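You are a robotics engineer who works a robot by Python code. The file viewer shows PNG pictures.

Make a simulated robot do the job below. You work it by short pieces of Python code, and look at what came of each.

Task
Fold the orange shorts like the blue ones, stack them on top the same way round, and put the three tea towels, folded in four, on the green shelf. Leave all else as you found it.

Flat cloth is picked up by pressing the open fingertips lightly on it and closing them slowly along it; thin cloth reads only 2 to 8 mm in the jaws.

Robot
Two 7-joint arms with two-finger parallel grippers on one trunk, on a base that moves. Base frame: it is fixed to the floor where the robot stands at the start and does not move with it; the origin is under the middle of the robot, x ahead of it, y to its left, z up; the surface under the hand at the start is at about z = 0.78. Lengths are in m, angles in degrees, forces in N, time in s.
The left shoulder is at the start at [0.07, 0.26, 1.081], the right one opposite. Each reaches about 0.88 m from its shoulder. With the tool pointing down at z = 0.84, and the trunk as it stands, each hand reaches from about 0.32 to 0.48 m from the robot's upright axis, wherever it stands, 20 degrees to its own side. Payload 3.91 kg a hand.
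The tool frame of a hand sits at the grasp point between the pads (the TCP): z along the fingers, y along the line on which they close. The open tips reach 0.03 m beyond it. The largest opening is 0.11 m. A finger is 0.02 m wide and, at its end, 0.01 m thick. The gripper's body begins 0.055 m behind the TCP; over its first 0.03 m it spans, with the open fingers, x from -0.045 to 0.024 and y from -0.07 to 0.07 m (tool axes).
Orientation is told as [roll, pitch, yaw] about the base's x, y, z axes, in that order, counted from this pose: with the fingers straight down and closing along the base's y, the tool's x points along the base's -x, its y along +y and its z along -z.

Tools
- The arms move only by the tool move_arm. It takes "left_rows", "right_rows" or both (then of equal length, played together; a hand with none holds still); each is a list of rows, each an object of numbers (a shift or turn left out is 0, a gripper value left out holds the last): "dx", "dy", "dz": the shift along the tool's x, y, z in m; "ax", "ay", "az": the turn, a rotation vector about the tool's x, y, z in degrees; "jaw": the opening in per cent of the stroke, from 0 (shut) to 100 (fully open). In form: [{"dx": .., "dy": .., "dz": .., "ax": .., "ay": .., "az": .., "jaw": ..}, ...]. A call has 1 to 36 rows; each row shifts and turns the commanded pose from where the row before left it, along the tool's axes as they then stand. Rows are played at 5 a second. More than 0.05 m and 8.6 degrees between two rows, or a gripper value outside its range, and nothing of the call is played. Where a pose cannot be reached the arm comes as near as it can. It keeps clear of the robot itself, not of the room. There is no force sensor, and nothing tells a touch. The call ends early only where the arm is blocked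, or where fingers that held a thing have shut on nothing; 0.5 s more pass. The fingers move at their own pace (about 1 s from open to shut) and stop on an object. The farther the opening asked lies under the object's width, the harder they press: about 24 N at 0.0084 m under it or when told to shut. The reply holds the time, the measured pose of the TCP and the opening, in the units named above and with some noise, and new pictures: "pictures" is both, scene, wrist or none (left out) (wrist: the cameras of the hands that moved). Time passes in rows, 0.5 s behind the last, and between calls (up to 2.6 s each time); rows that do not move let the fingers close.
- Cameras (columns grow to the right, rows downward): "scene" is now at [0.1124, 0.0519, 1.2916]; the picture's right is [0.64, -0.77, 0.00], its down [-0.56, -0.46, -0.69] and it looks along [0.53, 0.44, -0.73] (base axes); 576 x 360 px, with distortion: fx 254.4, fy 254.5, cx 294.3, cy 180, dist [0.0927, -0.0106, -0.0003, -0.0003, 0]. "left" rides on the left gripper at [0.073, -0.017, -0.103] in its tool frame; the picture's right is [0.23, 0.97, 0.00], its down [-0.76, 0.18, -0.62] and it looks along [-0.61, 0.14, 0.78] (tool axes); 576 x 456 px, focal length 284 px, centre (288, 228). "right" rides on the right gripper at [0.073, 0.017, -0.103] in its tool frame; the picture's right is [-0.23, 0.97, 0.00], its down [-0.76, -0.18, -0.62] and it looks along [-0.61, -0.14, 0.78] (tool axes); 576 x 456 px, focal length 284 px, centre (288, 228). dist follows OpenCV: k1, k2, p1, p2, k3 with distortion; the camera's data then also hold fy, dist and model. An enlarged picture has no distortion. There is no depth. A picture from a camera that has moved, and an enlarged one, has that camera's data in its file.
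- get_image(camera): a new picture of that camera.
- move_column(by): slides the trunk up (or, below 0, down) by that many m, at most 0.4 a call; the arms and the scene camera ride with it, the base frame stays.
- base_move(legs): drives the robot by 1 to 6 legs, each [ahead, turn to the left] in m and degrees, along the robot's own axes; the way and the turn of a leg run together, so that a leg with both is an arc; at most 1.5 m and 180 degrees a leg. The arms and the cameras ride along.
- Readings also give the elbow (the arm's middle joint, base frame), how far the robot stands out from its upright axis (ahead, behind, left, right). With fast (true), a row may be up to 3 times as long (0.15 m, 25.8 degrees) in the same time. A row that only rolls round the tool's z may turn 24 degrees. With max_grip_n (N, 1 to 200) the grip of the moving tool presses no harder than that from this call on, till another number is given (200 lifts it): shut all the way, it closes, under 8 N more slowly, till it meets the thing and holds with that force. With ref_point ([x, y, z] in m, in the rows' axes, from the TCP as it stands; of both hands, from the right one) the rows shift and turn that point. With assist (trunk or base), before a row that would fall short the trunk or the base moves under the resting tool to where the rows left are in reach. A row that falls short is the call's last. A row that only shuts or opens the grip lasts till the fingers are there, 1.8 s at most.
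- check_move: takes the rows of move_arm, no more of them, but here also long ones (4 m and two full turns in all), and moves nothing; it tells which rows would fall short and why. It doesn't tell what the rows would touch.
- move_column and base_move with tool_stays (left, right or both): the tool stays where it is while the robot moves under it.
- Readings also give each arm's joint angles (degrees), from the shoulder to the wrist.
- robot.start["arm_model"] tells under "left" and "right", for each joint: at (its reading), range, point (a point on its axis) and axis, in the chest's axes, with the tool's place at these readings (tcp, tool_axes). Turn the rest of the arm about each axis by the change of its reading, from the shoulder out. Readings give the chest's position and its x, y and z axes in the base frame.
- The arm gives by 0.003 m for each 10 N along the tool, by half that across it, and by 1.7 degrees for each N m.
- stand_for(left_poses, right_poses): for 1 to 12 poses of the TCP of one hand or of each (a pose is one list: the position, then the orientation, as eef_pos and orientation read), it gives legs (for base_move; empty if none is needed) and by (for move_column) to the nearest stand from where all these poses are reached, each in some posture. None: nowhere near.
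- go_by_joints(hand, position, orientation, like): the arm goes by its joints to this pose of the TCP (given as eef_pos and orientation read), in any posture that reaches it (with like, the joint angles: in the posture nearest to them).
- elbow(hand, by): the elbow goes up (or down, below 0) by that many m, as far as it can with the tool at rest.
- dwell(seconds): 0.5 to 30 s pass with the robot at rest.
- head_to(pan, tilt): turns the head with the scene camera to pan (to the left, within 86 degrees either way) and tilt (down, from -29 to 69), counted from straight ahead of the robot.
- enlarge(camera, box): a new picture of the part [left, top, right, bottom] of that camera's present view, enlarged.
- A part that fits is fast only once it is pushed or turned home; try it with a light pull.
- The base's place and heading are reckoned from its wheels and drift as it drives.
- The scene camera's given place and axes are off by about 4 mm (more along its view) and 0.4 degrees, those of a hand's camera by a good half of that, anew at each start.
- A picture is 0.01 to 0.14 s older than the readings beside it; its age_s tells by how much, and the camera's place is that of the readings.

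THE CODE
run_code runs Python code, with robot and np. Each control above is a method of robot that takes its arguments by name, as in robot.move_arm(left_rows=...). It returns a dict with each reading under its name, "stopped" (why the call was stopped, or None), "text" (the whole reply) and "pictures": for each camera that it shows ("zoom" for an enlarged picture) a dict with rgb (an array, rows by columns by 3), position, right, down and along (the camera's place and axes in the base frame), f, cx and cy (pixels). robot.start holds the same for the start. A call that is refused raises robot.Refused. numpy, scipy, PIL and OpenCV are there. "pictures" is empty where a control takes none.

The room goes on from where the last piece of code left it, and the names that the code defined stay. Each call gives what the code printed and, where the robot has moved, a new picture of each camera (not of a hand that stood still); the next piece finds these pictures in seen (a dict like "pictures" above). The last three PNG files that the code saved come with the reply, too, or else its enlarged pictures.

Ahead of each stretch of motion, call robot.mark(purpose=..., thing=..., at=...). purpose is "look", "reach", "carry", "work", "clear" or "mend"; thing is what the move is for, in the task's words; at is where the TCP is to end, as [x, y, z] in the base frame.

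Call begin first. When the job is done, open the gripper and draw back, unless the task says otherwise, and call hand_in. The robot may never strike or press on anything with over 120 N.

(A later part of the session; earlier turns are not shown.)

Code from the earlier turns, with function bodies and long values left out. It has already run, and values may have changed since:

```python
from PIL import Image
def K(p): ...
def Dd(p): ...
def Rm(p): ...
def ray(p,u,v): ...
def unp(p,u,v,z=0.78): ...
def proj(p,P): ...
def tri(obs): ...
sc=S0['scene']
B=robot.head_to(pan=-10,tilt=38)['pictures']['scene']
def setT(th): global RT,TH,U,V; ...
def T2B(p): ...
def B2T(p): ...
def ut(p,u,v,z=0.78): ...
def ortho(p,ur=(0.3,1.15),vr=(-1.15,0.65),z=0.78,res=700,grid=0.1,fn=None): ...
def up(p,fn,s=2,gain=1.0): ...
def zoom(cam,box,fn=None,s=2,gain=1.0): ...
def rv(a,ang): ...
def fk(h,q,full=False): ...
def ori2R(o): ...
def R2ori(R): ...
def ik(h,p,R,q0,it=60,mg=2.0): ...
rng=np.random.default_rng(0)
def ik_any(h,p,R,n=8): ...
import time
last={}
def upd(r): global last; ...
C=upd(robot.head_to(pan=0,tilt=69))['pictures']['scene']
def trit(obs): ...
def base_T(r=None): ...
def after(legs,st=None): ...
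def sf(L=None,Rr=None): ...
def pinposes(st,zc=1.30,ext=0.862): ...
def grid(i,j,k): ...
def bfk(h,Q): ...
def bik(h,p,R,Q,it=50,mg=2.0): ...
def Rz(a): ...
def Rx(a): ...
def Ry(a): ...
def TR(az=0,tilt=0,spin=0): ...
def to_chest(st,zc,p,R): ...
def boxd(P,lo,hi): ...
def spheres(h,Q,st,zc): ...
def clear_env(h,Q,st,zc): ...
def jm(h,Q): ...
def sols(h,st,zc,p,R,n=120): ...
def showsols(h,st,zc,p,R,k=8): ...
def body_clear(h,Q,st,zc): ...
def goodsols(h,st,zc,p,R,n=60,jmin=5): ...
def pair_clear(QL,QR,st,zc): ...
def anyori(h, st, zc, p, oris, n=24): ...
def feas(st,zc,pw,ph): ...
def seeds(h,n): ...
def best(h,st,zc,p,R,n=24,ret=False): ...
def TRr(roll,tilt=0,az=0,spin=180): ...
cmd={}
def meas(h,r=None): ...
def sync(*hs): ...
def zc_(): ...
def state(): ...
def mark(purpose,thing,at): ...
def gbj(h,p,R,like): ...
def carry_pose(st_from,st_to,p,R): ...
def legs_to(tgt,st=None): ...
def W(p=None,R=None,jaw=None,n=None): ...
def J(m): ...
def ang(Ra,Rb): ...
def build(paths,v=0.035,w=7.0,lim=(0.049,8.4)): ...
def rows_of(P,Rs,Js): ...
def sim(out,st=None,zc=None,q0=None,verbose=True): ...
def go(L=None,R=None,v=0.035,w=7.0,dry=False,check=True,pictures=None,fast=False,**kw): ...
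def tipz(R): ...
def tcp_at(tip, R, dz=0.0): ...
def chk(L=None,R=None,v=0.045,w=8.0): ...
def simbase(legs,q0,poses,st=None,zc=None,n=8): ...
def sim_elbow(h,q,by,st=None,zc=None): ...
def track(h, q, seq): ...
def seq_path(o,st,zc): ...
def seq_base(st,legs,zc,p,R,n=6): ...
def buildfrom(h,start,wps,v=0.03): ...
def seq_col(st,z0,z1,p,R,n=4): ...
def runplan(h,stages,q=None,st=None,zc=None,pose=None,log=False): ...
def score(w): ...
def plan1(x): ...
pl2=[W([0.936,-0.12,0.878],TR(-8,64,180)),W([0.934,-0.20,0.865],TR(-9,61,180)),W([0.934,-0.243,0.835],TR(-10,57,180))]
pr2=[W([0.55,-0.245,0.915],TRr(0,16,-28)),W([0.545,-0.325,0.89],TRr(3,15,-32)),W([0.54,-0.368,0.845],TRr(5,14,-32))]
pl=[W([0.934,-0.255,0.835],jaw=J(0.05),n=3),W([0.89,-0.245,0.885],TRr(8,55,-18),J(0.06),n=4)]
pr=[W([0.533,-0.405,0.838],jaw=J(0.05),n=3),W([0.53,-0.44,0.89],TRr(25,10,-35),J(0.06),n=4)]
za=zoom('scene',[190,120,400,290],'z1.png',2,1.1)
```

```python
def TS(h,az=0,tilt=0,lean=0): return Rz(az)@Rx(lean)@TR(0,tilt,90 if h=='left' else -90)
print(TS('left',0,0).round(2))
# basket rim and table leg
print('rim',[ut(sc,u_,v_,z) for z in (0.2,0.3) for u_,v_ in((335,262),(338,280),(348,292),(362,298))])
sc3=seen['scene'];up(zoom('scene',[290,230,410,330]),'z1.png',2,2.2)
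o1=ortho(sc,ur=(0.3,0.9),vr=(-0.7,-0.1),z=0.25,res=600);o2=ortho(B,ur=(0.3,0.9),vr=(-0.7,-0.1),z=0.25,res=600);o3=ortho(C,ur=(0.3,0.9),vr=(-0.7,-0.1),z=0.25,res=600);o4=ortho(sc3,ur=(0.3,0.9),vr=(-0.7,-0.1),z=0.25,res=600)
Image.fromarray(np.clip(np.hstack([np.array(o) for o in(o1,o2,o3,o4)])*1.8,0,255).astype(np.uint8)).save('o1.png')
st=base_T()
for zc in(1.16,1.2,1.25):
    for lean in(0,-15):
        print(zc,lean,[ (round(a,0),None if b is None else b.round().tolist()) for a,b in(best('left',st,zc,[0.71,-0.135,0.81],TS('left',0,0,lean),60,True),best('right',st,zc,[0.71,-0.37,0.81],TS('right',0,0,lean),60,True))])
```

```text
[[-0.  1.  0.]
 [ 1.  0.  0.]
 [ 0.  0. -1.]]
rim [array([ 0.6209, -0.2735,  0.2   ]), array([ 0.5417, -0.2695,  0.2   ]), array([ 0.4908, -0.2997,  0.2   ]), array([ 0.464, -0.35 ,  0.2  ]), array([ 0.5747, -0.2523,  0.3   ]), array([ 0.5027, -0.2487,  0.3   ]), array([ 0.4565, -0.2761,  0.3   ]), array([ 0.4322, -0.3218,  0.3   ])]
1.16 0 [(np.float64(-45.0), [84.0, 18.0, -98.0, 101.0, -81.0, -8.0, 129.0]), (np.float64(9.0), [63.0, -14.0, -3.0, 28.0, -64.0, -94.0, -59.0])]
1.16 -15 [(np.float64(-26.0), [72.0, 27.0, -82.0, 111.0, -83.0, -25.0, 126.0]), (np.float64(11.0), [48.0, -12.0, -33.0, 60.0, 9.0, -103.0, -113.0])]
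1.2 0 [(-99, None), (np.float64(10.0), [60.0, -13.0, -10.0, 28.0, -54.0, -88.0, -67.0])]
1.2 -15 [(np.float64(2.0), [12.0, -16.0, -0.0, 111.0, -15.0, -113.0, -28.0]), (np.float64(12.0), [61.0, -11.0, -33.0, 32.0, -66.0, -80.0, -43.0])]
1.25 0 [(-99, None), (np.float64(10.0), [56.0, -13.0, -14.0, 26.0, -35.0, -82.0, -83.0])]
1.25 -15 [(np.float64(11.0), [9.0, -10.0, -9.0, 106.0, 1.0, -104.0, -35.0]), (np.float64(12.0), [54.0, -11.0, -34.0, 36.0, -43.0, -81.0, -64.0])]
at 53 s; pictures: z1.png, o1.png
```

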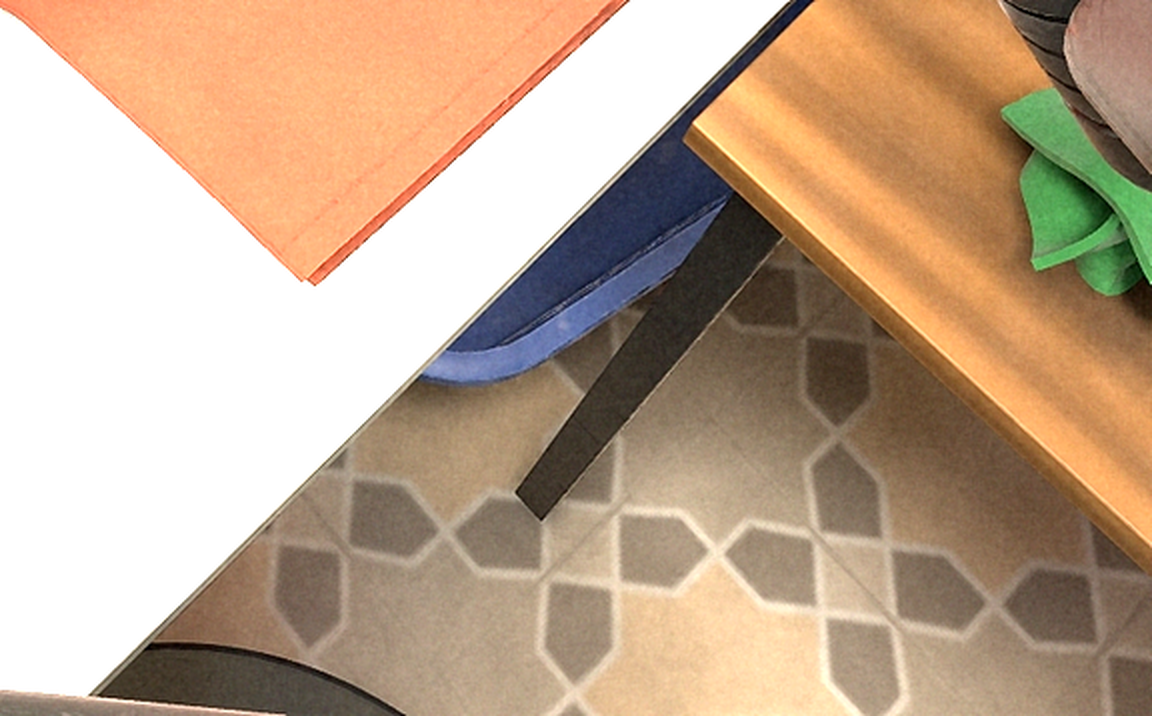

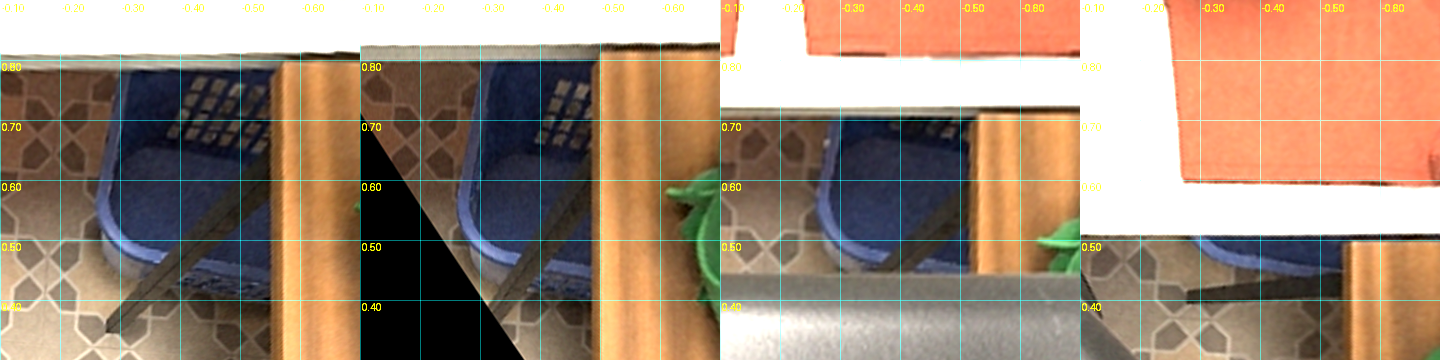

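```python
def seeds(h,n):
    return np.c_[rng.uniform(0,70,n),rng.uniform(-15,50,n),rng.uniform(-90,20,n),rng.uniform(30,120,n),rng.uniform(-40,40,n),rng.uniform(-100,-20,n),rng.uniform(-150,-30,n)]
for zc in(1.2,1.27,1.35):
  for hd in(-15,-30,-45,-60):
    st=[0.30,-0.035,hd]
    print(zc,hd,[ (round(float(a)),None if b is None else b.round().astype(int).tolist()) for a,b in(best('left',st,zc,[0.71,-0.135,0.81],TS('left',0,0,0),40,True),best('right',st,zc,[0.71,-0.37,0.81],TS('right',0,0,0),40,True))])
print('far')
for zc in(1.12,1.18,1.24):
  for hd in(-64,-68,-72):
    st=np.array([0.30,-0.04,hd]);o=[]
    for h,uu,sg in(('left',0.935,1),('right',0.70,-1)):
        a=np.radians(hd);sh=np.array([st[0]+0.07*np.cos(a)-sg*0.26*np.sin(a),st[1]+0.07*np.sin(a)+sg*0.26*np.cos(a),zc])
        dz=1.10-zc;du=uu-sh[0];o.append(round(sh[1]-np.sqrt(0.90**2-dz**2-du**2),3))
    print(zc,hd,o)
```

```text
1.2 -15 [(-99, None), (8, [80, 31, -101, 102, -76, -11, 56])]
1.2 -30 [(-45, [77, 18, -100, 114, -82, -17, 126]), (12, [84, 9, -106, 84, -72, -4, 45])]
1.2 -45 [(-99, None), (10, [84, -13, -110, 60, -71, 4, 30])]
1.2 -60 [(-99, None), (-99, None)]
1.27 -15 [(3, [13, -9, -34, 96, 0, -112, -39]), (7, [66, 30, -91, 92, -77, -21, 45])]
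1.27 -30 [(-99, None), (7, [22, -8, -19, 84, 0, -108, -99])]
1.27 -45 [(-45, [64, 35, -98, 118, -79, -30, 127]), (8, [71, -15, -100, 44, -73, -9, 14])]
1.27 -60 [(-99, None), (-99, None)]
1.35 -15 [(16, [13, -7, -42, 82, 26, -98, -58]), (29, [69, 24, -114, 82, -55, -14, 42])]
1.35 -30 [(15, [3, -1, -23, 97, -1, -100, -37]), (18, [30, -5, -14, 58, -65, -87, -40])]
1.35 -45 [(14, [-7, 1, -8, 108, 1, -101, -37]), (7, [44, -16, -37, 33, -49, -70, -50])]
1.35 -60 [(16, [-17, -3, 11, 117, 1, -99, -42]), (-99, None)]
far
1.12 -64 [np.float64(-0.809), np.float64(-0.885)]
1.12 -68 [np.float64(-0.829), np.float64(-0.859)]
1.12 -72 [np.float64(-0.848), np.float64(-0.834)]
1.18 -64 [np.float64(-0.805), np.float64(-0.88)]
1.18 -68 [np.float64(-0.825), np.float64(-0.855)]
1.18 -72 [np.float64(-0.845), np.float64(-0.829)]
1.24 -64 [np.float64(-0.797), np.float64(-0.87)]
1.24 -68 [np.float64(-0.817), np.float64(-0.844)]
1.24 -72 [np.float64(-0.836), np.float64(-0.819)]
at 53 s; pictures: none, as the robot has not moved
```

```python
S3=[0.30,-0.035,-27];st=base_T()
preL=([0.71,-0.135,0.89],TS('left',0,8));preR=([0.70,-0.37,0.90],TS('right',0,8))
tL=carry_pose(S3,st,*preL);tR=carry_pose(S3,st,*preR)
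pl=[W([0.80,-0.215,0.895],TR(-10,45,165)),W([0.71,-0.16,0.895],TR(-15,25,130)),W(tL[0],tL[1],J(0.07))]
out=go(pl,None,dry=True);qL0=sim(out,verbose=False)['left'][-1]
Qs=goodsols('right',S3,1.352,*preR,n=200)
for q in Qs[np.argsort(Qs[:,2])][::max(1,len(Qs)//10)]:print(q.round(),jm('right',q).min().round())
```

```text
rows 16
 sim left ikerr 0.0002 shelf 0.033 tab 0.106 body 0.057 jm 3 qend [  18.   11.  -57.  108.   39. -112.  -44.]
 sim pair min 0.193 at 4/17, after start 0.193
check: left hand would fall short: row 15, 16 (row 15: the arm would meet the robot's body; short by 0.014 m and 6.0 degrees; another posture of the arm reaches the last pose; with assist the robot looks for a place from which the rows are in reach)
[  91.    8. -136.   94.  -39.   -9.   57.] 11.0
[  86.   12. -126.   93.  -48.  -12.   52.] 21.0
[  74.   18. -104.   90.  -65.  -21.   43.] 19.0
[ 69.  19. -95.  89. -71. -25.  40.] 13.0
[ 67.  19. -90.  88. -74. -27.  38.] 10.0
[ 66.  19. -89.  88. -75. -27.  38.] 9.0
[ 63.  19. -84.  88. -78. -30.  36.] 6.0
[  23.    2.  -40.   92.   55. -108. -132.] 7.0
[  19.   -0.  -31.   94.   35. -106. -120.] 9.0
[  17.   -3.  -23.   96.   17. -105. -110.] 10.0
[  16.  -13.   -0.   94.  -35. -106.  -80.] 9.0
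[  18.  -17.    9.   92.  -56. -108.  -69.] 6.0
at 53 s; pictures: scene
```

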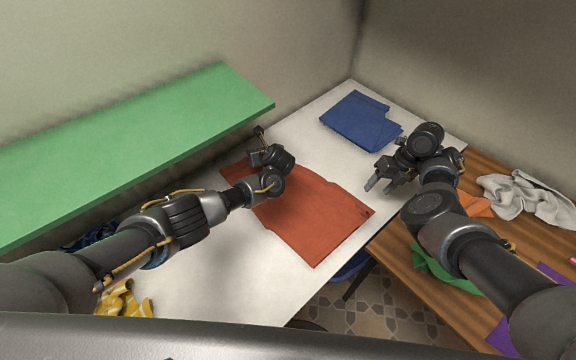

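```python
def rel(st,zc,p,R):
    p2,R2=carry_pose(st,base_T(),p,R);return p2+[0,0,zc_()-zc],R2
def chk_long(L=None,R=None):
    kw={}
    for h,wps in(('left',L),('right',R)):
        if not wps: continue
        P=[cmd[h]['p']]+[np.array(w[0],float) for w in wps];Rs=[cmd[h]['R']]+[w[1] for w in wps]
        kw[h+'_rows']=rows_of(np.array(P),np.array(Rs),[cmd[h]['jaw']]*len(P))
    return robot.check_move(**kw)['text']
ZC=1.42
def lift_plan(x):
    uL,vL,az,tl=x;d=np.array([np.sin(np.radians(az)),-np.cos(np.radians(az)),0])*0.233
    a=[np.array([0.705,-0.137,0.88]),np.array([0.70+(uL-0.70)*0.4,-0.137+(vL+0.137)*0.3,1.0]),np.array([uL,vL,1.10])]
    f=[0.0,0.35,1.0];tt=[14,14+(tl-14)*0.55,tl];L=[];Rr=[]
    for p,k,t_ in zip(a,f,tt):
        dd=np.array([np.sin(np.radians(az*k)),-np.cos(np.radians(az*k)),0])*0.233
        L.append(W(p,TS('left',az*k,t_)));Rr.append(W(p+dd,TS('right',az*k,t_)))
    return dict(left=L,right=Rr)
g={'left':(np.array([0.71,-0.135,0.812]),TS('left',0,0)),'right':(np.array([0.71,-0.37,0.812]),TS('right',0,0))}
q0={'left':best('left',S3,ZC,*g['left'],n=60,ret=True)[1],'right':bik('right',*to_chest(S3,ZC,*g['right']),np.array([[17,-3,-23,90,10,-100,-105.]]))[0][0]};print(q0)
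for x in([0.76,-0.33,-30,60],[0.74,-0.40,-40,65],[0.72,-0.30,-30,50],[0.74,-0.25,-20,55],[0.70,-0.42,-45,60]):
    print(x)
    for h in('left','right'):runplan(h,[('arm',lift_plan(x)),('ride',[[0,-43]])],q=q0[h],st=S3,zc=ZC,pose=g[h],log=True)
pre=([0.71,-0.135,0.89],TS('left',0,12))
lp=lift_plan([0.76,-0.33,-30,60])
print(chk_long(L=[rel(st,ZC,[0.80,-0.215,0.92],TR(-10,45,165)),rel(st,ZC,[0.71,-0.16,0.91],TR(-15,25,130)),rel(S3,ZC,*pre),rel(S3,ZC,*g['left'])]+[rel(S3,ZC,w['p'],w['R']) for w in lp['left']]))
```

```text
{'left': array([ 10.63377621,   0.02166159, -21.30922589,  76.67713189, -48.69018201, -84.83354013,   6.53773334]), 'right': array([  20.69483882,   -8.15430955,  -16.7494545 ,   58.83326054,    9.20720277,  -80.86287136, -107.57442159])}
[0.76, -0.33, -30, 60]
    left arm [  0.3   -0.04 -27.  ] 1.42 [0.    0.039 0.057 7.036 0.094] [ 55.   1. -79.  97. -59. -95.  47.] elb [0.75 0.   1.21]
    left ride [  0.3   -0.04 -70.  ] 1.42 [ 0.     0.049  0.071 20.486  0.252] [ 55.   1. -79.  97. -59. -95.  47.] elb [ 0.65 -0.32  1.21]
    right arm [  0.3   -0.04 -27.  ] 1.42 [0.    0.116 0.034 3.    0.094] [   3.  -19.   23.  126.  -17.  -66. -101.] elb [ 0.34 -0.22  1.06]
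    right ride [  0.3   -0.04 -70.  ] 1.42 [0.    0.356 0.036 4.426 0.22 ] [   3.  -19.   23.  126.  -17.  -66. -101.] elb [ 0.2  -0.2   1.06]
[0.74, -0.4, -40, 65]
    left arm [  0.3   -0.04 -27.  ] 1.42 [0.    0.043 0.057 8.551 0.095] [  75.   -9. -107.   87.  -47.  -78.   60.] elb [ 0.75 -0.08  1.31]
    left ride [  0.3   -0.04 -70.  ] 1.42 [ 0.     0.125  0.083 13.91   0.258] [  75.   -9. -107.   87.  -47.  -78.   60.] elb [ 0.61 -0.37  1.31]
    right arm [  0.3   -0.04 -27.  ] 1.42 [0.    0.115 0.035 3.    0.095] [ -1. -16.  27. 128. -13. -57. -98.] elb [ 0.31 -0.23  1.05]
    right ride [  0.3   -0.04 -70.  ] 1.42 [0.    0.414 0.043 7.397 0.212] [ -1. -16.  27. 128. -13. -57. -98.] elb [ 0.17 -0.18  1.05]
[0.72, -0.3, -30, 50]
    left arm [  0.3   -0.04 -27.  ] 1.42 [0.    0.078 0.042 5.116 0.094] [  35.   -2.  -56.  106.  -59. -104.   20.] elb [0.67 0.03 1.12]
    left ride [  0.3   -0.04 -70.  ] 1.42 [ 0.     0.081  0.042 11.038  0.282] [  35.   -2.  -56.  106.  -59. -104.   20.] elb [ 0.61 -0.24  1.12]
    right arm [  0.3   -0.04 -27.  ] 1.42 [ 0.     0.116  0.037 10.098  0.094] [ -2.  15. -11. 134.   9. -81. -78.] elb [ 0.22 -0.39  1.05]
    right ride [  0.3   -0.04 -70.  ] 1.42 [ 0.     0.357  0.102 10.097  0.213] [ -1.  16. -11. 134.   9. -81. -78.] elb [-0.   -0.24  1.05]
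[0.74, -0.25, -20, 55]
    left arm [  0.3   -0.04 -27.  ] 1.42 [0.    0.05  0.062 3.    0.094] [  39.    6.  -66.  112.  -45. -111.   24.] elb [0.71 0.06 1.13]
    left ride [  0.3   -0.04 -70.  ] 1.42 [0.    0.039 0.062 4.089 0.286] [  39.    6.  -66.  112.  -45. -111.   24.] elb [ 0.66 -0.24  1.13]
    right arm [  0.3   -0.04 -27.  ] 1.42 [0.002 0.116 0.034 3.    0.094] [  3. -20.  21. 128. -35. -74. -89.] elb [ 0.34 -0.22  1.06]
    right ride [  0.3   -0.04 -70.  ] 1.42 [0.    0.303 0.034 3.    0.223] [  4. -20.  23. 128. -42. -74. -84.] elb [ 0.21 -0.2   1.06]
[0.7, -0.42, -45, 60]
    left arm [  0.3   -0.04 -27.  ] 1.42 [0.    0.053 0.049 8.23  0.095] [  71.  -10. -101.   87.  -46.  -75.   50.] elb [ 0.74 -0.08  1.29]
    left ride [  0.3   -0.04 -70.  ] 1.42 [ 0.     0.132  0.077 12.609  0.271] [  71.  -10. -101.   87.  -46.  -75.   50.] elb [ 0.59 -0.37  1.29]
    right arm [  0.3   -0.04 -27.  ] 1.42 [0.    0.115 0.035 3.    0.095] [ -5. -11.  27. 134. -11. -65. -92.] elb [ 0.27 -0.24  1.05]
    right ride [  0.3   -0.04 -70.  ] 1.42 [0.    0.45  0.05  9.912 0.205] [ -5. -11.  27. 134. -11. -65. -92.] elb [ 0.14 -0.17  1.05]
left hand would fall short: row 6 (row 6: the arm would meet the robot's body; short by 0.011 m and 2.0 degrees; another posture of the arm reaches the last pose; with assist the robot looks for a place from which the rows are in reach)
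at 53 s; pictures: scene
```

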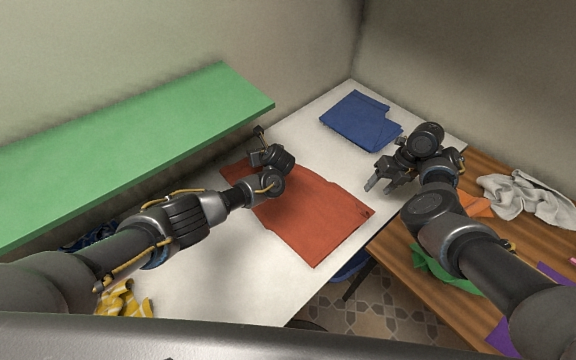

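```python
def cam_clear(h,Q):
    p,R,pts,axs=bfk(h,np.atleast_2d(Q));c=p+R@np.array([0.078,-0.017 if h=='left' else 0.017,-0.11])
    a=pts[:,3];b=pts[:,5];t=np.clip(((c-a)*(b-a)).sum(1)/((b-a)**2).sum(1),0,1)
    return np.linalg.norm(a+(b-a)*t[:,None]-c,axis=1)
Qs=sim(out,verbose=False)['left'];print(cam_clear('left',Qs).round(3));print(Qs[-4:].round(),body_clear('left',Qs,0,0).round(3))
_bc=body_clear
def body_clear(h,Q,st=None,zc=None): return np.minimum(_bc(h,Q,st,zc),cam_clear(h,Q)-0.06)
def lift_plan(x):
    uL,vL,az,tl,ll,lr=x
    a=[np.array([0.708,-0.137,0.88]),np.array([0.705+(uL-0.705)*0.4,-0.137+(vL+0.137)*0.3,0.99]),np.array([uL,vL,1.09])]
    f=[0.0,0.35,1.0];tt=[14,14+(tl-14)*0.55,tl];L=[];Rr=[]
    for p,k,t_,m in zip(a,f,tt,(0.5,1,1)):
        dd=np.array([np.sin(np.radians(az*k)),-np.cos(np.radians(az*k)),0])*0.233
        L.append(W(p,TS('left',az*k,t_,ll*m)));Rr.append(W(p+dd,TS('right',az*k,t_,lr*m)))
    return dict(left=L,right=Rr)
for hd in(-25,-32):
 for zc in(1.35,1.40):
  S=[0.288,0.129,hd];gl=(np.array([0.71,-0.135,0.812]),TS('left',0,0,-10));gr=(np.array([0.71,-0.37,0.812]),TS('right',0,0,0))
  a,qa=best('left',S,zc,*gl,n=60,ret=True);b,qb=best('right',S,zc,*gr,n=60,ret=True);print(hd,zc,round(a),round(b))
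  if qa is None or qb is None: continue
  for x in([0.72,-0.2,-25,55,-20,0],[0.74,-0.26,-35,60,-15,0]):
    wl=runplan('left',[('arm',lift_plan(x))],q=qa,st=S,zc=zc,pose=gl);wr=runplan('right',[('arm',lift_plan(x))],q=qb,st=S,zc=zc,pose=gr)
    print('  ',x,qa.round(),wl[0].round(3),wl[1].round(),'|',qb.round(),wr[0].round(3),wr[1].round())
```

```text
[0.113 0.113 0.113 0.112 0.11  0.106 0.102 0.096 0.091 0.087 0.083 0.077 0.072 0.068 0.064 0.062 0.06 ]
[[  33.   13.  -76.  100.   60. -112.  -68.]
 [  28.   13.  -70.  103.   52. -112.  -59.]
 [  23.   12.  -63.  105.   44. -112.  -51.]
 [  18.   11.  -57.  108.   39. -112.  -44.]] [0.06  0.059 0.058 0.057 0.057 0.057 0.059 0.063 0.067 0.069 0.072 0.073 0.074 0.074 0.074 0.074 0.075]
-25 1.35 11 28
   [0.72, -0.2, -25, 55, -20, 0] [ 28. -12. -31.  59. -47. -76.  14.] [ 0.     0.04   0.024 11.901  0.107] [ 52.  -3. -69. 100. -44. -92.  39.] | [ 34.   6.   2.  53. -43. -85. -77.] [0.001 0.115 0.019 3.    0.094] [  22.  -20.   30.  130.   28.  -92. -153.]
   [0.74, -0.26, -35, 60, -15, 0] [ 28. -12. -31.  59. -47. -76.  14.] [ 0.     0.035  0.023 11.43   0.095] [ 68.  -6. -86.  88. -35. -75.  41.] | [ 34.   6.   2.  53. -43. -85. -77.] [0.014 0.114 0.021 3.    0.096] [ 23. -10.  51. 127. -81. -74. -49.]
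-25 1.4 13 24
   [0.72, -0.2, -25, 55, -20, 0] [ 34. -10. -44.  45. -42. -60.  19.] [ 0.     0.045  0.029 15.18   0.107] [ 58.  -1. -86.  97. -30. -86.  43.] | [  32.    1.    1.   46.   -2.  -78. -114.] [0.012 0.115 0.02  3.    0.094] [ 12.   8.  28. 124. -81. -65. -26.]
   [0.74, -0.26, -35, 60, -15, 0] [ 34. -10. -44.  45. -42. -60.  19.] [ 0.     0.054  0.028 14.087  0.095] [ 69.  -6. -98.  84. -23. -72.  41.] | [  32.    1.    1.   46.   -2.  -78. -114.] [0.    0.114 0.021 3.    0.096] [ 21. -20.  58. 123. -57. -69. -84.]
-32 1.35 15 22
   [0.72, -0.2, -25, 55, -20, 0] [ 23.  -8. -22.  68. -51. -81.  16.] [ 0.     0.042  0.021 15.155  0.107] [ 46.   1. -59. 106. -53. -98.  41.] | [ 38.  -1.  -6.  44. -24. -82. -93.] [0.002 0.115 0.018 3.    0.094] [  21.  -20.   18.  125.   31.  -89. -151.]
   [0.74, -0.26, -35, 60, -15, 0] [ 23.  -8. -22.  68. -51. -81.  16.] [ 0.     0.016  0.02  14.891  0.095] [ 65.   1. -81.  94. -46. -81.  49.] | [ 38.  -1.  -6.  44. -24. -82. -93.] [0.002 0.114 0.019 3.    0.096] [ 21. -14.  37. 123. -56. -76. -71.]
-32 1.4 20 11
   [0.72, -0.2, -25, 55, -20, 0] [ 31.  -3. -41.  55. -50. -62.  29.] [ 0.     0.028  0.034 21.605  0.107] [ 53.   5. -77. 102. -45. -92.  52.] | [  42.   -4.   -5.   27.   -1.  -69. -115.] [0.001 0.115 0.02  3.    0.094] [ 24. -20.  49. 117. -81. -75. -65.]
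   [0.74, -0.26, -35, 60, -15, 0] [ 31.  -3. -41.  55. -50. -62.  29.] [ 0.     0.033  0.033 20.321  0.095] [ 70.   0. -97.  90. -36. -76.  55.] | [  42.   -4.   -5.   27.   -1.  -69. -115.] [0.    0.114 0.02  3.    0.096] [  16.  -20.   36.  118.  -29.  -68. -100.]
at 53 s; pictures: none, as the robot has not moved
```

```python
S3=[0.288,0.129,-30];ZC=1.38
gl=(np.array([0.71,-0.135,0.812]),TS('left',0,0,-5));gr=(np.array([0.71,-0.37,0.812]),TS('right',0,0,0))
AZ=-86;eF=np.array([np.cos(np.radians(AZ)),np.sin(np.radians(AZ)),0]);eS=np.array([np.sin(np.radians(AZ)),-np.cos(np.radians(AZ)),0])
foldL=np.array([0.924,-0.595,0])
def tipW(h,s,z,az,tilt,**k):
    R=TS(h,az,tilt);tip=foldL+eF*s+(eS*0.233 if h=='right' else 0)+[0,0,z];return W(tip-R[:,2]*0.028,R,**k)
def stages(sf_=0.235):
    mid=dict(left=[tipW('left',0.10,1.08,-72,72)],right=[tipW('right',0.08,1.08,-55,72)])
    far=dict(left=[tipW('left',sf_,1.08,-66,83)],right=[tipW('right',sf_,1.08,-48,83)])
    lay=dict(left=[tipW('left',0.17,0.98,-66,72),tipW('left',0.09,0.89,-68,60),tipW('left',0.025,0.82,-72,50)],right=[tipW('right',0.17,0.98,-48,72),tipW('right',0.09,0.89,-52,60),tipW('right',0.025,0.82,-60,50)])
    return [('arm',lift_plan([0.73,-0.22,-30,58,-15,0])),('ride',[[0,-56],[0.17,0],[0,15]]),('arm',mid),('col',-0.20),('arm',far),('arm',lay)]
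for h,g_ in(('left',gl),('right',gr)):
    Qs=goodsols(h,S3,ZC,*g_,n=200,jmin=8)
    for q in Qs[np.argsort(Qs[:,2])][np.linspace(0,len(Qs)-1,6).astype(int)]:
        w=runplan(h,stages(),q=q,st=S3,zc=ZC,pose=g_);print(h,q.round(),w[0].round(3),w[1].round())
```

```text
left [  71.  -13. -138.   56.  -39.    4.  111.] [ 0.    -0.031  0.053  3.     0.042] [  95.   38. -144.   77.   -4.  -20.   40.]
left [ 58.  -6. -99.  48. -59. -20.  81.] [ 0.    -0.031  0.052  3.     0.042] [  95.   38. -144.   77.   -4.  -20.   40.]
left [ 45.  -5. -63.  46. -64. -48.  55.] [ 0.001 -0.031  0.028  3.     0.042] [  95.   38. -144.   77.   -4.  -20.   40.]
left [ 37.  -7. -45.  49. -59. -63.  39.] [ 0.    -0.031  0.028  3.     0.042] [  95.   38. -144.   77.   -4.  -20.   40.]
left [ 28. -10. -30.  56. -41. -77.  12.] [ 0.    -0.039  0.027  8.298  0.042] [  93.   40. -138.   77.   -6.  -20.   36.]
left [ 22. -13. -27.  61. -14. -82. -17.] [ 0.    -0.06   0.027 12.564  0.042] [  75.   48. -100.   76.  -19.  -24.   15.]
right [  65.    1. -131.   22.  -48.   23.   10.] [0.006 0.101 0.047 3.    0.042] [ 64. -17. -81.  48. -23. -56.   5.]
right [  63.   -2. -128.   14.  -51.   24.    4.] [0.006 0.115 0.046 3.    0.042] [ 56. -18. -71.  50.  -7. -60. -19.]
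right [ 55.   3. -41.  10. -52. -44. -55.] [0.007 0.115 0.041 3.    0.042] [ 53. -19. -66.  50.   3. -61. -32.]
right [ 40.   2.  -9.  37. -29. -74. -87.] [0.007 0.115 0.012 3.    0.042] [ 52. -19. -66.  50.   3. -61. -33.]
right [  43.  -10.   10.   31.   40.  -68. -158.] [0.018 0.097 0.012 3.    0.042] [ 52. -19. -66.  50.   3. -61. -33.]
right [ 68.  -9. 138.  31.  40.  26. 107.] [ 0.434  0.115  0.051  3.    -0.003] [ 67. -20. 144.   5. -16.  36. 124.]
at 53 s; pictures: none, as the robot has not moved
```

```python
qL=bik('left',*to_chest(S3,ZC,*gl),np.array([[22,-13,-27,61,-14,-82,-17.]]))[0][0];qR=bik('right',*to_chest(S3,ZC,*gr),np.array([[45,2,-20,30,-35,-65,-75.]]))[0][0]
sg=stages()
runplan('left',sg,q=qL,st=S3,zc=ZC,pose=gl,log=True);runplan('right',sg,q=qR,st=S3,zc=ZC,pose=gr,log=True)
for k in(2,3,4):
    s2=sg[:k]+[('elbow','left',-0.15)]+sg[k:];print(k);runplan('left',s2,q=qL,st=S3,zc=ZC,pose=gl,log=True)
```

```text
left arm [  0.29   0.13 -30.  ] 1.38 [ 0.     0.019  0.027 12.573  0.095] [ 59.   4. -88. 100.  -4. -88.  15.] elb [0.76 0.15 1.18]
    left ride [  0.3   -0.04 -71.  ] 1.38 [ 0.     0.027  0.035 27.056  0.249] [ 59.   4. -88. 100.  -4. -88.  15.] elb [ 0.67 -0.33  1.18]
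    left arm [  0.3   -0.04 -71.  ] 1.38 [ 0.     0.046  0.037 29.33   0.069] [  73.   42. -104.   67.   10.  -25.    6.] elb [ 0.88 -0.22  1.28]
    left col [  0.3   -0.04 -71.  ] 1.18 [ 0.     0.007  0.053 44.253  0.069] [ 93.  49. -96.  81. -18. -29.  14.] elb [ 0.91 -0.2   1.19]
    left arm [  0.3   -0.04 -71.  ] 1.18 [ 0.    -0.017  0.053 31.772  0.071] [ 86.  21. -98.  34.  -1. -18.   8.] elb [ 0.79 -0.33  1.15]
    left arm [  0.3   -0.04 -71.  ] 1.18 [ 0.    -0.06   0.053 41.333  0.042] [  75.   48. -100.   76.  -19.  -24.   15.] elb [ 0.9  -0.19  1.1 ]
    right arm [  0.29   0.13 -30.  ] 1.38 [0.001 0.115 0.053 3.    0.094] [ 12.   5.  21. 123. -62. -70. -41.] elb [ 0.29 -0.22  1.02]
    right ride [  0.3   -0.04 -71.  ] 1.38 [ 0.     0.347  0.053 20.772  0.179] [ 12.   5.  21. 123. -62. -70. -41.] elb [ 0.07 -0.31  1.02]
    right arm [  0.3   -0.04 -71.  ] 1.38 [0.    0.287 0.017 3.    0.172] [ 45. -20. -53.  50.  27. -34. -68.] elb [ 0.3  -0.39  1.15]
    right col [  0.3   -0.04 -71.  ] 1.18 [0.    0.287 0.032 3.    0.173] [ 58. -20. -48.  68.  26. -60. -74.] elb [ 0.32 -0.43  1.01]
    right arm [  0.3   -0.04 -71.  ] 1.18 [0.007 0.319 0.053 3.    0.11 ] [ 79. -20. -58.  14.   1. -10. -36.] elb [ 0.33 -0.47  1.13]
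    right arm [  0.3   -0.04 -71.  ] 1.18 [0.    0.272 0.041 4.224 0.042] [ 52. -19. -66.  50.   3. -61. -33.] elb [ 0.31 -0.41  0.98]
2
    left arm [  0.29   0.13 -30.  ] 1.38 [ 0.     0.019  0.027 12.573  0.095] [ 59.   4. -88. 100.  -4. -88.  15.] elb [0.76 0.15 1.18]
    left ride [  0.3   -0.04 -71.  ] 1.38 [ 0.     0.027  0.035 27.056  0.249] [ 59.   4. -88. 100.  -4. -88.  15.] elb [ 0.67 -0.33  1.18]
    left elbow [  0.3   -0.04 -71.  ] 1.38 [ 0.     0.105  0.035 27.056  0.284] [ 59.   4. -88. 100.  -4. -88.  15.] elb [ 0.67 -0.33  1.18]
    left arm [  0.3   -0.04 -71.  ] 1.38 [ 0.     0.046  0.037 29.33   0.069] [  73.   42. -104.   67.   10.  -25.    6.] elb [ 0.88 -0.22  1.28]
    left col [  0.3   -0.04 -71.  ] 1.18 [ 0.     0.007  0.053 44.253  0.069] [ 93.  49. -96.  81. -18. -29.  14.] elb [ 0.91 -0.2   1.19]
    left arm [  0.3   -0.04 -71.  ] 1.18 [ 0.    -0.017  0.053 31.772  0.071] [ 86.  21. -98.  34.  -1. -18.   8.] elb [ 0.79 -0.33  1.15]
    left arm [  0.3   -0.04 -71.  ] 1.18 [ 0.    -0.06   0.053 41.333  0.042] [  75.   48. -100.   76.  -19.  -24.   15.] elb [ 0.9  -0.19  1.1 ]
3
    left arm [  0.29   0.13 -30.  ] 1.38 [ 0.     0.019  0.027 12.573  0.095] [ 59.   4. -88. 100.  -4. -88.  15.] elb [0.76 0.15 1.18]
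    left ride [  0.3   -0.04 -71.  ] 1.38 [ 0.     0.027  0.035 27.056  0.249] [ 59.   4. -88. 100.  -4. -88.  15.] elb [ 0.67 -0.33  1.18]
    left arm [  0.3   -0.04 -71.  ] 1.38 [ 0.     0.046  0.037 29.33   0.069] [  73.   42. -104.   67.   10.  -25.    6.] elb [ 0.88 -0.22  1.28]
    left elbow [  0.3   -0.04 -71.  ] 1.38 [ 0.    -0.041  0.053 50.86   0.069] [ 40.  28. -24.  67. -10. -25. -51.] elb [ 0.8  -0.19  1.14]
    left col [  0.3   -0.04 -71.  ] 1.18 [ 0.    -0.06   0.053 48.706  0.069] [ 54.  31. -15.  79. -35. -46. -37.] elb [ 0.84 -0.23  1.01]
    left arm [  0.3   -0.04 -71.  ] 1.18 [ 0.    -0.002  0.053 31.759  0.071] [ 71.  14. -31.  34.  -1. -19. -56.] elb [ 0.76 -0.34  1.08]
    left arm [  0.3   -0.04 -71.  ] 1.18 [ 0.     0.012  0.053 40.113  0.042] [ 37.  31. -15.  74. -37. -44. -39.] elb [ 0.82 -0.17  0.93]
4
    left arm [  0.29   0.13 -30.  ] 1.38 [ 0.     0.019  0.027 12.573  0.095] [ 59.   4. -88. 100.  -4. -88.  15.] elb [0.76 0.15 1.18]
    left ride [  0.3   -0.04 -71.  ] 1.38 [ 0.     0.027  0.035 27.056  0.249] [ 59.   4. -88. 100.  -4. -88.  15.] elb [ 0.67 -0.33  1.18]
    left arm [  0.3   -0.04 -71.  ] 1.38 [ 0.     0.046  0.037 29.33   0.069] [  73.   42. -104.   67.   10.  -25.    6.] elb [ 0.88 -0.22  1.28]
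    left col [  0.3   -0.04 -71.  ] 1.18 [ 0.     0.007  0.053 44.253  0.069] [ 93.  49. -96.  81. -18. -29.  14.] elb [ 0.91 -0.2   1.19]
    left elbow [  0.3   -0.04 -71.  ] 1.18 [ 0.    -0.034  0.053 50.55   0.069] [ 59.  38. -30.  80. -33. -41. -25.] elb [ 0.87 -0.21  1.04]
    left arm [  0.3   -0.04 -71.  ] 1.18 [ 0.    -0.029  0.053 31.76   0.071] [ 73.  17. -43.  34.  -1. -18. -44.] elb [ 0.77 -0.33  1.09]
    left arm [  0.3   -0.04 -71.  ] 1.18 [ 0.    -0.007  0.053 41.292  0.042] [ 41.  38. -31.  74. -36. -38. -26.] elb [ 0.85 -0.16  0.97]
at 53 s; pictures: none, as the robot has not moved
```

```python
def stages(sf_,dz,eb,hd,azl=-66,tle=52):
    mid=dict(left=[tipW('left',0.08,1.08,azl,66)],right=[tipW('right',0.08,1.08,-52,70)])
    far=dict(left=[tipW('left',sf_,1.08,azl,78)],right=[tipW('right',sf_,1.08,-48,78)])
    lay=dict(left=[tipW('left',0.16,0.98,azl,68),tipW('left',0.09,0.89,azl,58),tipW('left',0.025,0.82,azl,tle)],right=[tipW('right',0.16,0.98,-48,72),tipW('right',0.09,0.89,-48,65),tipW('right',0.025,0.82,-50,58)])
    return [('arm',lift_plan([0.70,-0.23,-30,55,-15,0])),('ride',[[0,-56],[0.17,0],[0,86+hd]]),('arm',mid),('elbow','left',eb),('col',dz),('arm',far),('arm',lay)]
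for args in((0.2,-0.14,0.12,-67),(0.2,-0.12,0.08,-67),(0.205,-0.16,0.15,-67,-66,40)):
    sg=stages(*args);print(args)
    runplan('left',sg,q=qL,st=S3,zc=ZC,pose=gl,log=True);runplan('right',sg,q=qR,st=S3,zc=ZC,pose=gr,log=True)
```

```text
(0.2, -0.14, 0.12, -67)
    left arm [  0.29   0.13 -30.  ] 1.38 [ 0.     0.031  0.026 12.571  0.095] [ 55.   1. -84. 100.  -6. -90.  12.] elb [0.73 0.14 1.17]
    left ride [  0.3   -0.04 -67.  ] 1.38 [ 0.     0.037  0.031 23.551  0.274] [ 55.   1. -84. 100.  -6. -90.  12.] elb [ 0.66 -0.3   1.17]
    left arm [  0.3   -0.04 -67.  ] 1.38 [ 0.     0.008  0.032 26.694  0.085] [ 64.  37. -79.  69.  -6. -33.  -6.] elb [ 0.87 -0.19  1.25]
    left elbow [  0.3   -0.04 -67.  ] 1.38 [0.    0.121 0.053 9.736 0.085] [  91.   29. -137.   69.    1.  -32.   40.] elb [ 0.85 -0.25  1.37]
    left col [  0.3   -0.04 -67.  ] 1.24 [ 0.     0.103  0.053 10.631  0.085] [ 108.   33. -133.   79.  -14.  -29.   43.] elb [ 0.87 -0.22  1.32]
    left arm [  0.3   -0.04 -67.  ] 1.24 [ 0.     0.057  0.053 14.293  0.079] [  92.   15. -132.   38.   -1.  -18.   40.] elb [ 0.78 -0.31  1.23]
    left arm [  0.3   -0.04 -67.  ] 1.24 [ 0.    -0.035  0.053 10.428  0.038] [  83.   29. -137.   65.   -4.  -24.   41.] elb [ 0.85 -0.25  1.18]
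    right arm [  0.29   0.13 -30.  ] 1.38 [0.015 0.115 0.02  3.    0.094] [ 13.  18.  16. 125. -81. -66. -10.] elb [ 0.25 -0.3   1.04]
    right ride [  0.3   -0.04 -67.  ] 1.38 [0.    0.376 0.052 3.    0.209] [ 14.  22.  12. 126. -81. -65.  -5.] elb [-0.   -0.37  1.05]
    right arm [  0.3   -0.04 -67.  ] 1.38 [ 0.     0.299  0.038 11.616  0.186] [ 45. -11. -56.  60.  23. -41. -63.] elb [ 0.29 -0.42  1.14]
    right col [  0.3   -0.04 -67.  ] 1.24 [ 0.     0.299  0.041 11.395  0.197] [ 53. -12. -50.  73.  20. -59. -67.] elb [ 0.3  -0.45  1.04]
    right arm [  0.3   -0.04 -67.  ] 1.24 [ 0.     0.322  0.053 10.601  0.14 ] [ 62. -12. -38.  44.   4. -28. -63.] elb [ 0.31 -0.47  1.09]
    right arm [  0.3   -0.04 -67.  ] 1.24 [0.    0.308 0.022 7.149 0.026] [ 37. -16. -51.  52.  20. -39. -67.] elb [ 0.29 -0.37  0.97]
(0.2, -0.12, 0.08, -67)
    left arm [  0.29   0.13 -30.  ] 1.38 [ 0.     0.031  0.026 12.571  0.095] [ 55.   1. -84. 100.  -6. -90.  12.] elb [0.73 0.14 1.17]
    left ride [  0.3   -0.04 -67.  ] 1.38 [ 0.     0.037  0.031 23.551  0.274] [ 55.   1. -84. 100.  -6. -90.  12.] elb [ 0.66 -0.3   1.17]
    left arm [  0.3   -0.04 -67.  ] 1.38 [ 0.     0.008  0.032 26.694  0.085] [ 64.  37. -79.  69.  -6. -33.  -6.] elb [ 0.87 -0.19  1.25]
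    left elbow [  0.3   -0.04 -67.  ] 1.38 [ 0.     0.101  0.053 30.133  0.085] [  83.   35. -117.   69.   -1.  -32.   23.] elb [ 0.87 -0.23  1.33]
    left col [  0.3   -0.04 -67.  ] 1.26 [ 0.     0.077  0.053 31.319  0.085] [  95.   39. -112.   78.  -18.  -32.   27.] elb [ 0.89 -0.21  1.28]
    left arm [  0.3   -0.04 -67.  ] 1.26 [ 0.     0.039  0.053 33.502  0.079] [  85.   17. -113.   36.    0.  -18.   22.] elb [ 0.79 -0.31  1.21]
    left arm [  0.3   -0.04 -67.  ] 1.26 [ 0.    -0.052  0.053 30.768  0.038] [  73.   33. -116.   62.   -6.  -24.   25.] elb [ 0.86 -0.22  1.15]
    right arm [  0.29   0.13 -30.  ] 1.38 [0.015 0.115 0.02  3.    0.094] [ 13.  18.  16. 125. -81. -66. -10.] elb [ 0.25 -0.3   1.04]
    right ride [  0.3   -0.04 -67.  ] 1.38 [0.    0.376 0.052 3.    0.209] [ 14.  22.  12. 126. -81. -65.  -5.] elb [-0.   -0.37  1.05]
    right arm [  0.3   -0.04 -67.  ] 1.38 [ 0.     0.299  0.038 11.616  0.186] [ 45. -11. -56.  60.  23. -41. -63.] elb [ 0.29 -0.42  1.14]
    right col [  0.3   -0.04 -67.  ] 1.26 [ 0.     0.299  0.041 11.73   0.209] [ 52. -11. -51.  72.  20. -57. -67.] elb [ 0.29 -0.45  1.05]
    right arm [  0.3   -0.04 -67.  ] 1.26 [ 0.     0.322  0.053 10.627  0.14 ] [ 61. -12. -40.  42.   5. -26. -62.] elb [ 0.31 -0.47  1.1 ]
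    right arm [  0.3   -0.04 -67.  ] 1.26 [0.    0.308 0.021 6.323 0.026] [ 37. -17. -52.  47.  19. -35. -66.] elb [ 0.3  -0.37  0.99]
(0.205, -0.16, 0.15, -67, -66, 40)
    left arm [  0.29   0.13 -30.  ] 1.38 [ 0.     0.031  0.026 12.571  0.095] [ 55.   1. -84. 100.  -6. -90.  12.] elb [0.73 0.14 1.17]
    left ride [  0.3   -0.04 -67.  ] 1.38 [ 0.     0.037  0.031 23.551  0.274] [ 55.   1. -84. 100.  -6. -90.  12.] elb [ 0.66 -0.3   1.17]
    left arm [  0.3   -0.04 -67.  ] 1.38 [ 0.     0.008  0.032 26.694  0.085] [ 64.  37. -79.  69.  -6. -33.  -6.] elb [ 0.87 -0.19  1.25]
    left elbow [  0.3   -0.04 -67.  ] 1.38 [0.    0.126 0.053 4.136 0.085] [  93.   27. -143.   69.    2.  -32.   44.] elb [ 0.85 -0.26  1.38]
    left col [  0.3   -0.04 -67.  ] 1.22 [0.    0.107 0.053 4.995 0.085] [ 112.   31. -139.   80.  -14.  -27.   48.] elb [ 0.86 -0.23  1.32]
    left arm [  0.3   -0.04 -67.  ] 1.22 [0.    0.056 0.053 8.688 0.079] [  94.   14. -137.   37.   -2.  -17.   46.] elb [ 0.78 -0.32  1.22]
    left arm [  0.3   -0.04 -67.  ] 1.22 [ 0.    -0.     0.053  6.674  0.06 ] [  90.   26. -140.   62.  -17.   -9.   50.] elb [ 0.84 -0.27  1.2 ]
    right arm [  0.29   0.13 -30.  ] 1.38 [0.015 0.115 0.02  3.    0.094] [ 13.  18.  16. 125. -81. -66. -10.] elb [ 0.25 -0.3   1.04]
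    right ride [  0.3   -0.04 -67.  ] 1.38 [0.    0.376 0.052 3.    0.209] [ 14.  22.  12. 126. -81. -65.  -5.] elb [-0.   -0.37  1.05]
    right arm [  0.3   -0.04 -67.  ] 1.38 [ 0.     0.299  0.038 11.616  0.186] [ 45. -11. -56.  60.  23. -41. -63.] elb [ 0.29 -0.42  1.14]
    right col [  0.3   -0.04 -67.  ] 1.22 [ 0.     0.299  0.042 10.972  0.186] [ 55. -12. -49.  74.  19. -62. -68.] elb [ 0.3  -0.45  1.03]
    right arm [  0.3   -0.04 -67.  ] 1.22 [ 0.     0.323  0.053 10.134  0.135] [ 63. -13. -36.  44.   3. -30. -64.] elb [ 0.31 -0.48  1.08]
    right arm [  0.3   -0.04 -67.  ] 1.22 [0.    0.308 0.022 7.658 0.026] [ 37. -15. -51.  56.  20. -42. -69.] elb [ 0.29 -0.37  0.95]
at 53 s; pictures: none, as the robot has not moved
```

```python
t0=time.time();res=[]
while time.time()-t0<35:
    x=[rng.uniform(0.68,0.76),rng.uniform(-0.32,-0.18),rng.uniform(-40,-10),rng.uniform(45,70),rng.uniform(-30,-5),rng.uniform(-30,10)]
    P=[('arm',lift_plan(x))];wl=runplan('left',P,q=qL,st=S3,zc=ZC,pose=gl);a=score(wl[0])
    if a<3: continue
    wr=runplan('right',P,q=qR,st=S3,zc=ZC,pose=gr);res.append((round(min(a,score(wr[0])),1),round(a,1),np.round(x,2),wl[1].round(),wr[1].round()))
res.sort(key=lambda r:-r[0]);print(len(res))
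for r_ in res[:6]:print(r_)
```

```text
656
(np.float64(4.1), np.float64(4.1), array([  0.74,  -0.3 , -30.2 ,  66.07, -29.94,  -3.11]), array([  65.,   -5., -104.,   82.,   21.,  -76.,   20.]), array([ 11.,  11.,  18., 113., -36., -54., -64.]))
(np.float64(4.1), np.float64(4.1), array([  0.69,  -0.26, -30.25,  51.96, -29.96, -21.23]), array([ 52.,   0., -84.,  98.,   9., -79.,   8.]), array([ 10.,  26.,   2., 125., -46., -80., -45.]))
(np.float64(4.1), np.float64(4.1), array([  0.74,  -0.31, -20.3 ,  57.38, -29.72,   0.59]), array([ 59.,  -9., -89.,  76.,  15., -78.,  15.]), array([ 28.,  10.,  31.,  95., -70., -58., -54.]))
(np.float64(4.1), np.float64(4.1), array([  0.72,  -0.25, -13.53,  63.92, -29.45, -25.62]), array([  67.,   -8., -107.,   87.,   18.,  -97.,   32.]), array([ 22.,  46., -31., 110., -10., -46., -60.]))
(np.float64(4.1), np.float64(4.1), array([  0.7 ,  -0.28, -11.32,  69.65, -29.47, -29.72]), array([  67.,  -17., -110.,   74.,   18., -100.,   35.]), array([ 25.,  53., -41., 104.,   1., -31., -61.]))
(np.float64(4.1), np.float64(4.1), array([  0.69,  -0.27, -34.03,  52.14, -29.58, -22.78]), array([ 49.,   0., -79.,  96.,   5., -75.,   4.]), array([ 12.,  37., -11., 126., -35., -83., -38.]))
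at 53 s; pictures: none, as the robot has not moved
```

```python
XL=[0.70,-0.27,-28,55,-29,-22]
aL=runplan('left',[('arm',lift_plan(XL))],q=qL,st=S3,zc=ZC,pose=gl,log=True);aR=runplan('right',[('arm',lift_plan(XL))],q=qR,st=S3,zc=ZC,pose=gr,log=True)
def tipW(h,s,z,az,tilt,lean=0,du=0,**k):
    R=TS(h,az,tilt,lean);tip=foldL+eF*s+(eS*0.233 if h=='right' else 0)+[du,0,z];return W(tip-R[:,2]*0.028,R,**k)
def post(y):
    su,hd,dz,du,s0,azl,azr,sf_,tle,ll=y
    sv=-0.328+np.sqrt(0.305**2-(0.393-su)**2)
    lg=legs_to([su,sv,hd],np.array(S3))
    pre=dict(left=[tipW('left',s0,1.08,azl,62,ll,du)],right=[tipW('right',s0,1.08,-55,62,0,du)])
    mid=dict(left=[tipW('left',0.09,1.08,azl,72,ll)],right=[tipW('right',0.09,1.08,azr,72)])
    far=dict(left=[tipW('left',sf_,1.08,azl,78)],right=[tipW('right',sf_,1.08,azr,78)])
    lay=dict(left=[tipW('left',0.16,0.98,azl,68),tipW('left',0.09,0.89,azl,58),tipW('left',0.025,0.82,azl,tle)],right=[tipW('right',0.16,0.98,azr,72),tipW('right',0.09,0.89,azr,65),tipW('right',0.025,0.82,azr,56)])
    return [('ride',lg),('arm',pre),('elbow','left',-0.2),('col',dz),('arm',mid),('arm',far),('arm',lay)]
def score2(w): return min(-w[0]*3000+25,(w[1]-0.0)*400,(w[2]-0.005)*800,w[3]+6,(w[4]-0.005)*900)
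t0=time.time();res=[]
while time.time()-t0<70:
    y=[rng.uniform(0.25,0.31),rng.uniform(-70,-62),rng.uniform(-0.26,-0.14),rng.uniform(-0.2,-0.08),rng.uniform(-0.08,0.05),rng.uniform(-70,-45),rng.uniform(-58,-42),0.195,rng.uniform(40,56),rng.uniform(-20,20)]
    P=post(y);wl=runplan('left',P,q=aL[1],st=S3,zc=ZC,pose=aL[4]);a=score2(wl[0])
    if a<6: continue
    wr=runplan('right',P,q=aR[1],st=S3,zc=ZC,pose=aR[4]);res.append((round(min(a,score2(wr[0])),1),round(a,1),np.round(y,3)))
res.sort(key=lambda r:-r[0]);print(len(res))
for r_ in res[:6]:print(r_)
P=post(res[0][2]);runplan('left',P,q=aL[1],st=S3,zc=ZC,pose=aL[4],log=True);runplan('right',P,q=aR[1],st=S3,zc=ZC,pose=aR[4],log=True);
```

```text
left arm [  0.29   0.13 -30.  ] 1.38 [ 0.     0.029  0.028 12.939  0.095] [ 57.  -2. -90.  93.  12. -80.  13.] elb [0.73 0.12 1.17]
    right arm [  0.29   0.13 -30.  ] 1.38 [ 0.     0.109  0.052 22.564  0.094] [ 14.  42. -17. 121. -23. -71. -46.] elb [ 0.18 -0.39  1.11]
21
(np.float64(12.7), np.float64(13.7), array([  0.271, -68.987,  -0.141,  -0.14 ,  -0.049, -50.716, -42.736,   0.195,  40.671, -19.885]))
(np.float64(9.0), np.float64(9.0), array([  0.279, -63.931,  -0.188,  -0.14 ,   0.037, -52.911, -48.069,   0.195,  40.16 ,  16.714]))
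(np.float64(8.9), np.float64(8.9), array([  0.253, -62.056,  -0.204,  -0.105,   0.049, -59.319, -53.476,   0.195,  53.321,   9.659]))
(np.float64(8.8), np.float64(8.8), array([  0.296, -63.199,  -0.167,  -0.165,   0.041, -61.214, -44.399,   0.195,  53.197,  17.879]))
(np.float64(8.4), np.float64(8.4), array([  0.291, -69.868,  -0.179,  -0.098,  -0.05 , -48.559, -45.181,   0.195,  42.717, -18.122]))
(np.float64(7.9), np.float64(7.9), array([  0.264, -63.175,  -0.18 ,  -0.149,   0.017, -66.038, -56.535,   0.195,  49.123,  18.489]))
    left ride [  0.27  -0.05 -68.99] 1.38 [ 0.     0.05   0.045 21.238  0.284] [ 57.  -2. -90.  93.  12. -80.  13.] elb [ 0.61 -0.33  1.17]
    left arm [  0.27  -0.05 -68.99] 1.38 [ 0.     0.035  0.043 26.24   0.129] [ 59.  50. -88. 113.  10. -70.  16.] elb [ 0.87 -0.14  1.24]
    left elbow [  0.27  -0.05 -68.99] 1.38 [ 0.     0.066  0.05  31.241  0.205] [ 17.  21. -23. 113.  24. -64. -55.] elb [ 0.7  -0.1   1.05]
    left col [  0.27  -0.05 -68.99] 1.24 [ 0.     0.069  0.035 21.521  0.116] [ 32.  23. -24. 122.  26. -89. -58.] elb [ 0.74 -0.17  0.96]
    left arm [  0.27  -0.05 -68.99] 1.24 [ 0.     0.08   0.044 26.998  0.103] [ 45.   5.   7.  79.   7. -51. -75.] elb [ 0.67 -0.28  0.99]
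    left arm [  0.27  -0.05 -68.99] 1.24 [ 0.     0.08   0.053 26.931  0.122] [ 63.   4. -11.  37.  18. -25. -82.] elb [ 0.68 -0.34  1.1 ]
    left arm [  0.27  -0.05 -68.99] 1.24 [ 0.     0.083  0.053 27.145  0.059] [ 38.   9.   2.  60.   6. -59. -83.] elb [ 0.68 -0.24  0.97]
    right ride [  0.27  -0.05 -68.99] 1.38 [ 0.     0.391  0.052 22.564  0.239] [ 14.  42. -17. 121. -23. -71. -46.] elb [-0.14 -0.39  1.11]
    right arm [  0.27  -0.05 -68.99] 1.38 [ 0.     0.34   0.032 19.87   0.253] [ 63.   8. -97. 104.   8. -84.  -9.] elb [ 0.15 -0.53  1.2 ]
    right col [  0.27  -0.05 -68.99] 1.24 [ 0.     0.34   0.022 17.701  0.192] [ 55.   2. -65. 113.   2. -97. -34.] elb [ 0.18 -0.5   1.03]
    right arm [  0.27  -0.05 -68.99] 1.24 [ 0.     0.329  0.033 14.12   0.193] [ 62.  -9. -57.  66.  -3. -48. -41.] elb [ 0.25 -0.49  1.08]
    right arm [  0.27  -0.05 -68.99] 1.24 [0.    0.361 0.053 7.603 0.131] [ 71. -15. -55.  29.  -2. -18. -42.] elb [ 0.29 -0.48  1.14]
    right arm [  0.27  -0.05 -68.99] 1.24 [0.    0.326 0.034 6.649 0.03 ] [ 47. -16. -64.  43.   3. -36. -45.] elb [ 0.27 -0.41  1.01]
at 53 s; pictures: none, as the robot has not moved
```

```python
Y=[0.272,-68,-0.145,-0.14,-0.049,-51,-43,0.195,42,-20]
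preL=([0.71,-0.135,0.875],TS('left',0,8,-5));preR=([0.705,-0.37,0.885],TS('right',0,8))
tL=rel(S3,ZC,*preL);tR=rel(S3,ZC,*preR);print(tL[0],tR[0])
pl=[W([0.80,-0.245,0.89],TR(-14,42,160)),W(tL[0],tL[1],J(0.07))]
out=go(pl,None,dry=True);q1=sim(out,verbose=False)['left'][-1]
w=runplan('left',[('arm',dict(left=[W(*gl)])),('arm',lift_plan(XL))],q=q1,st=S3,zc=ZC,pose=(np.array(preL[0]),preL[1]),log=True)
print(chk_long(L=[(x['p'],x['R']) for x in pl]+[rel(S3,ZC,*gl)]+[rel(S3,ZC,x['p'],x['R']) for x in lift_plan(XL)['left']]))
qRp=bik('right',*to_chest(S3,ZC,*preR),qR[None])[0][0];print(qR.round(),qRp.round(),jm('right',qRp).min())
w=runplan('right',[('arm',dict(right=[W(*gr)])),('arm',lift_plan(XL))],q=qRp,st=S3,zc=ZC,pose=(np.array(preR[0]),preR[1]),log=True)
qq=np.linspace(last['right_joint angles'],qRp,12);print(clear_env('right',qq,base_T(),zc_()),(bfk('right',qq)[0]@Rz(base_T()[2]).T+[*base_T()[:2],zc_()]).round(2)[::2])
```

```text
[ 0.61815552 -0.24293573  0.8467    ] [ 0.54700871 -0.46696281  0.8567    ]
rows 17
 sim left ikerr 0.0001 shelf 0.045 tab 0.105 body 0.011 jm 3 qend [ 23. -20. -40.  65.  71. -84. -86.]
 sim pair min 0.093 at 16/18, after start 0.093
check: every row is in reach
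    left arm [  0.29   0.13 -30.  ] 1.38 [0.    0.082 0.013 3.    0.078] [ 21. -20. -25.  58.  33. -79. -62.] elb [0.54 0.12 1.06]
    left arm [  0.29   0.13 -30.  ] 1.38 [0.    0.087 0.019 5.285 0.095] [ 36. -13. -73.  88.  61. -66. -58.] elb [0.61 0.11 1.09]
every row is in reach
[ 43.   4. -16.  31. -40. -68. -74.] [ 36.   5.   0.  56. -65. -81. -57.] 18.799555837531656
    right arm [  0.29   0.13 -30.  ] 1.38 [ 0.     0.109  0.053 27.741  0.077] [ 44.   5. -17.  30. -41. -67. -72.] elb [ 0.45 -0.29  1.13]
    right arm [  0.29   0.13 -30.  ] 1.38 [ 0.     0.109  0.052 22.568  0.094] [ 15.  44. -19. 121. -23. -71. -44.] elb [ 0.18 -0.4   1.12]
(array([0.30720739, 0.30735618, 0.30758022, 0.30787122, 0.30819467, 0.30849796, 0.30872067, 0.30880636, 0.30871482, 0.307292  , 0.30137232, 0.29552576]), array([0.13824817, 0.14012757, 0.14160503, 0.1424945 , 0.14263172, 0.14187875, 0.14012691, 0.13729814, 0.13334504, 0.12824969, 0.12202166, 0.11469549])) [[ 0.53 -0.44  0.89]
 [ 0.53 -0.46  0.89]
 [ 0.53 -0.47  0.89]
 [ 0.53 -0.47  0.88]
 [ 0.54 -0.48  0.87]
 [ 0.54 -0.47  0.86]]
at 53 s; pictures: scene
```

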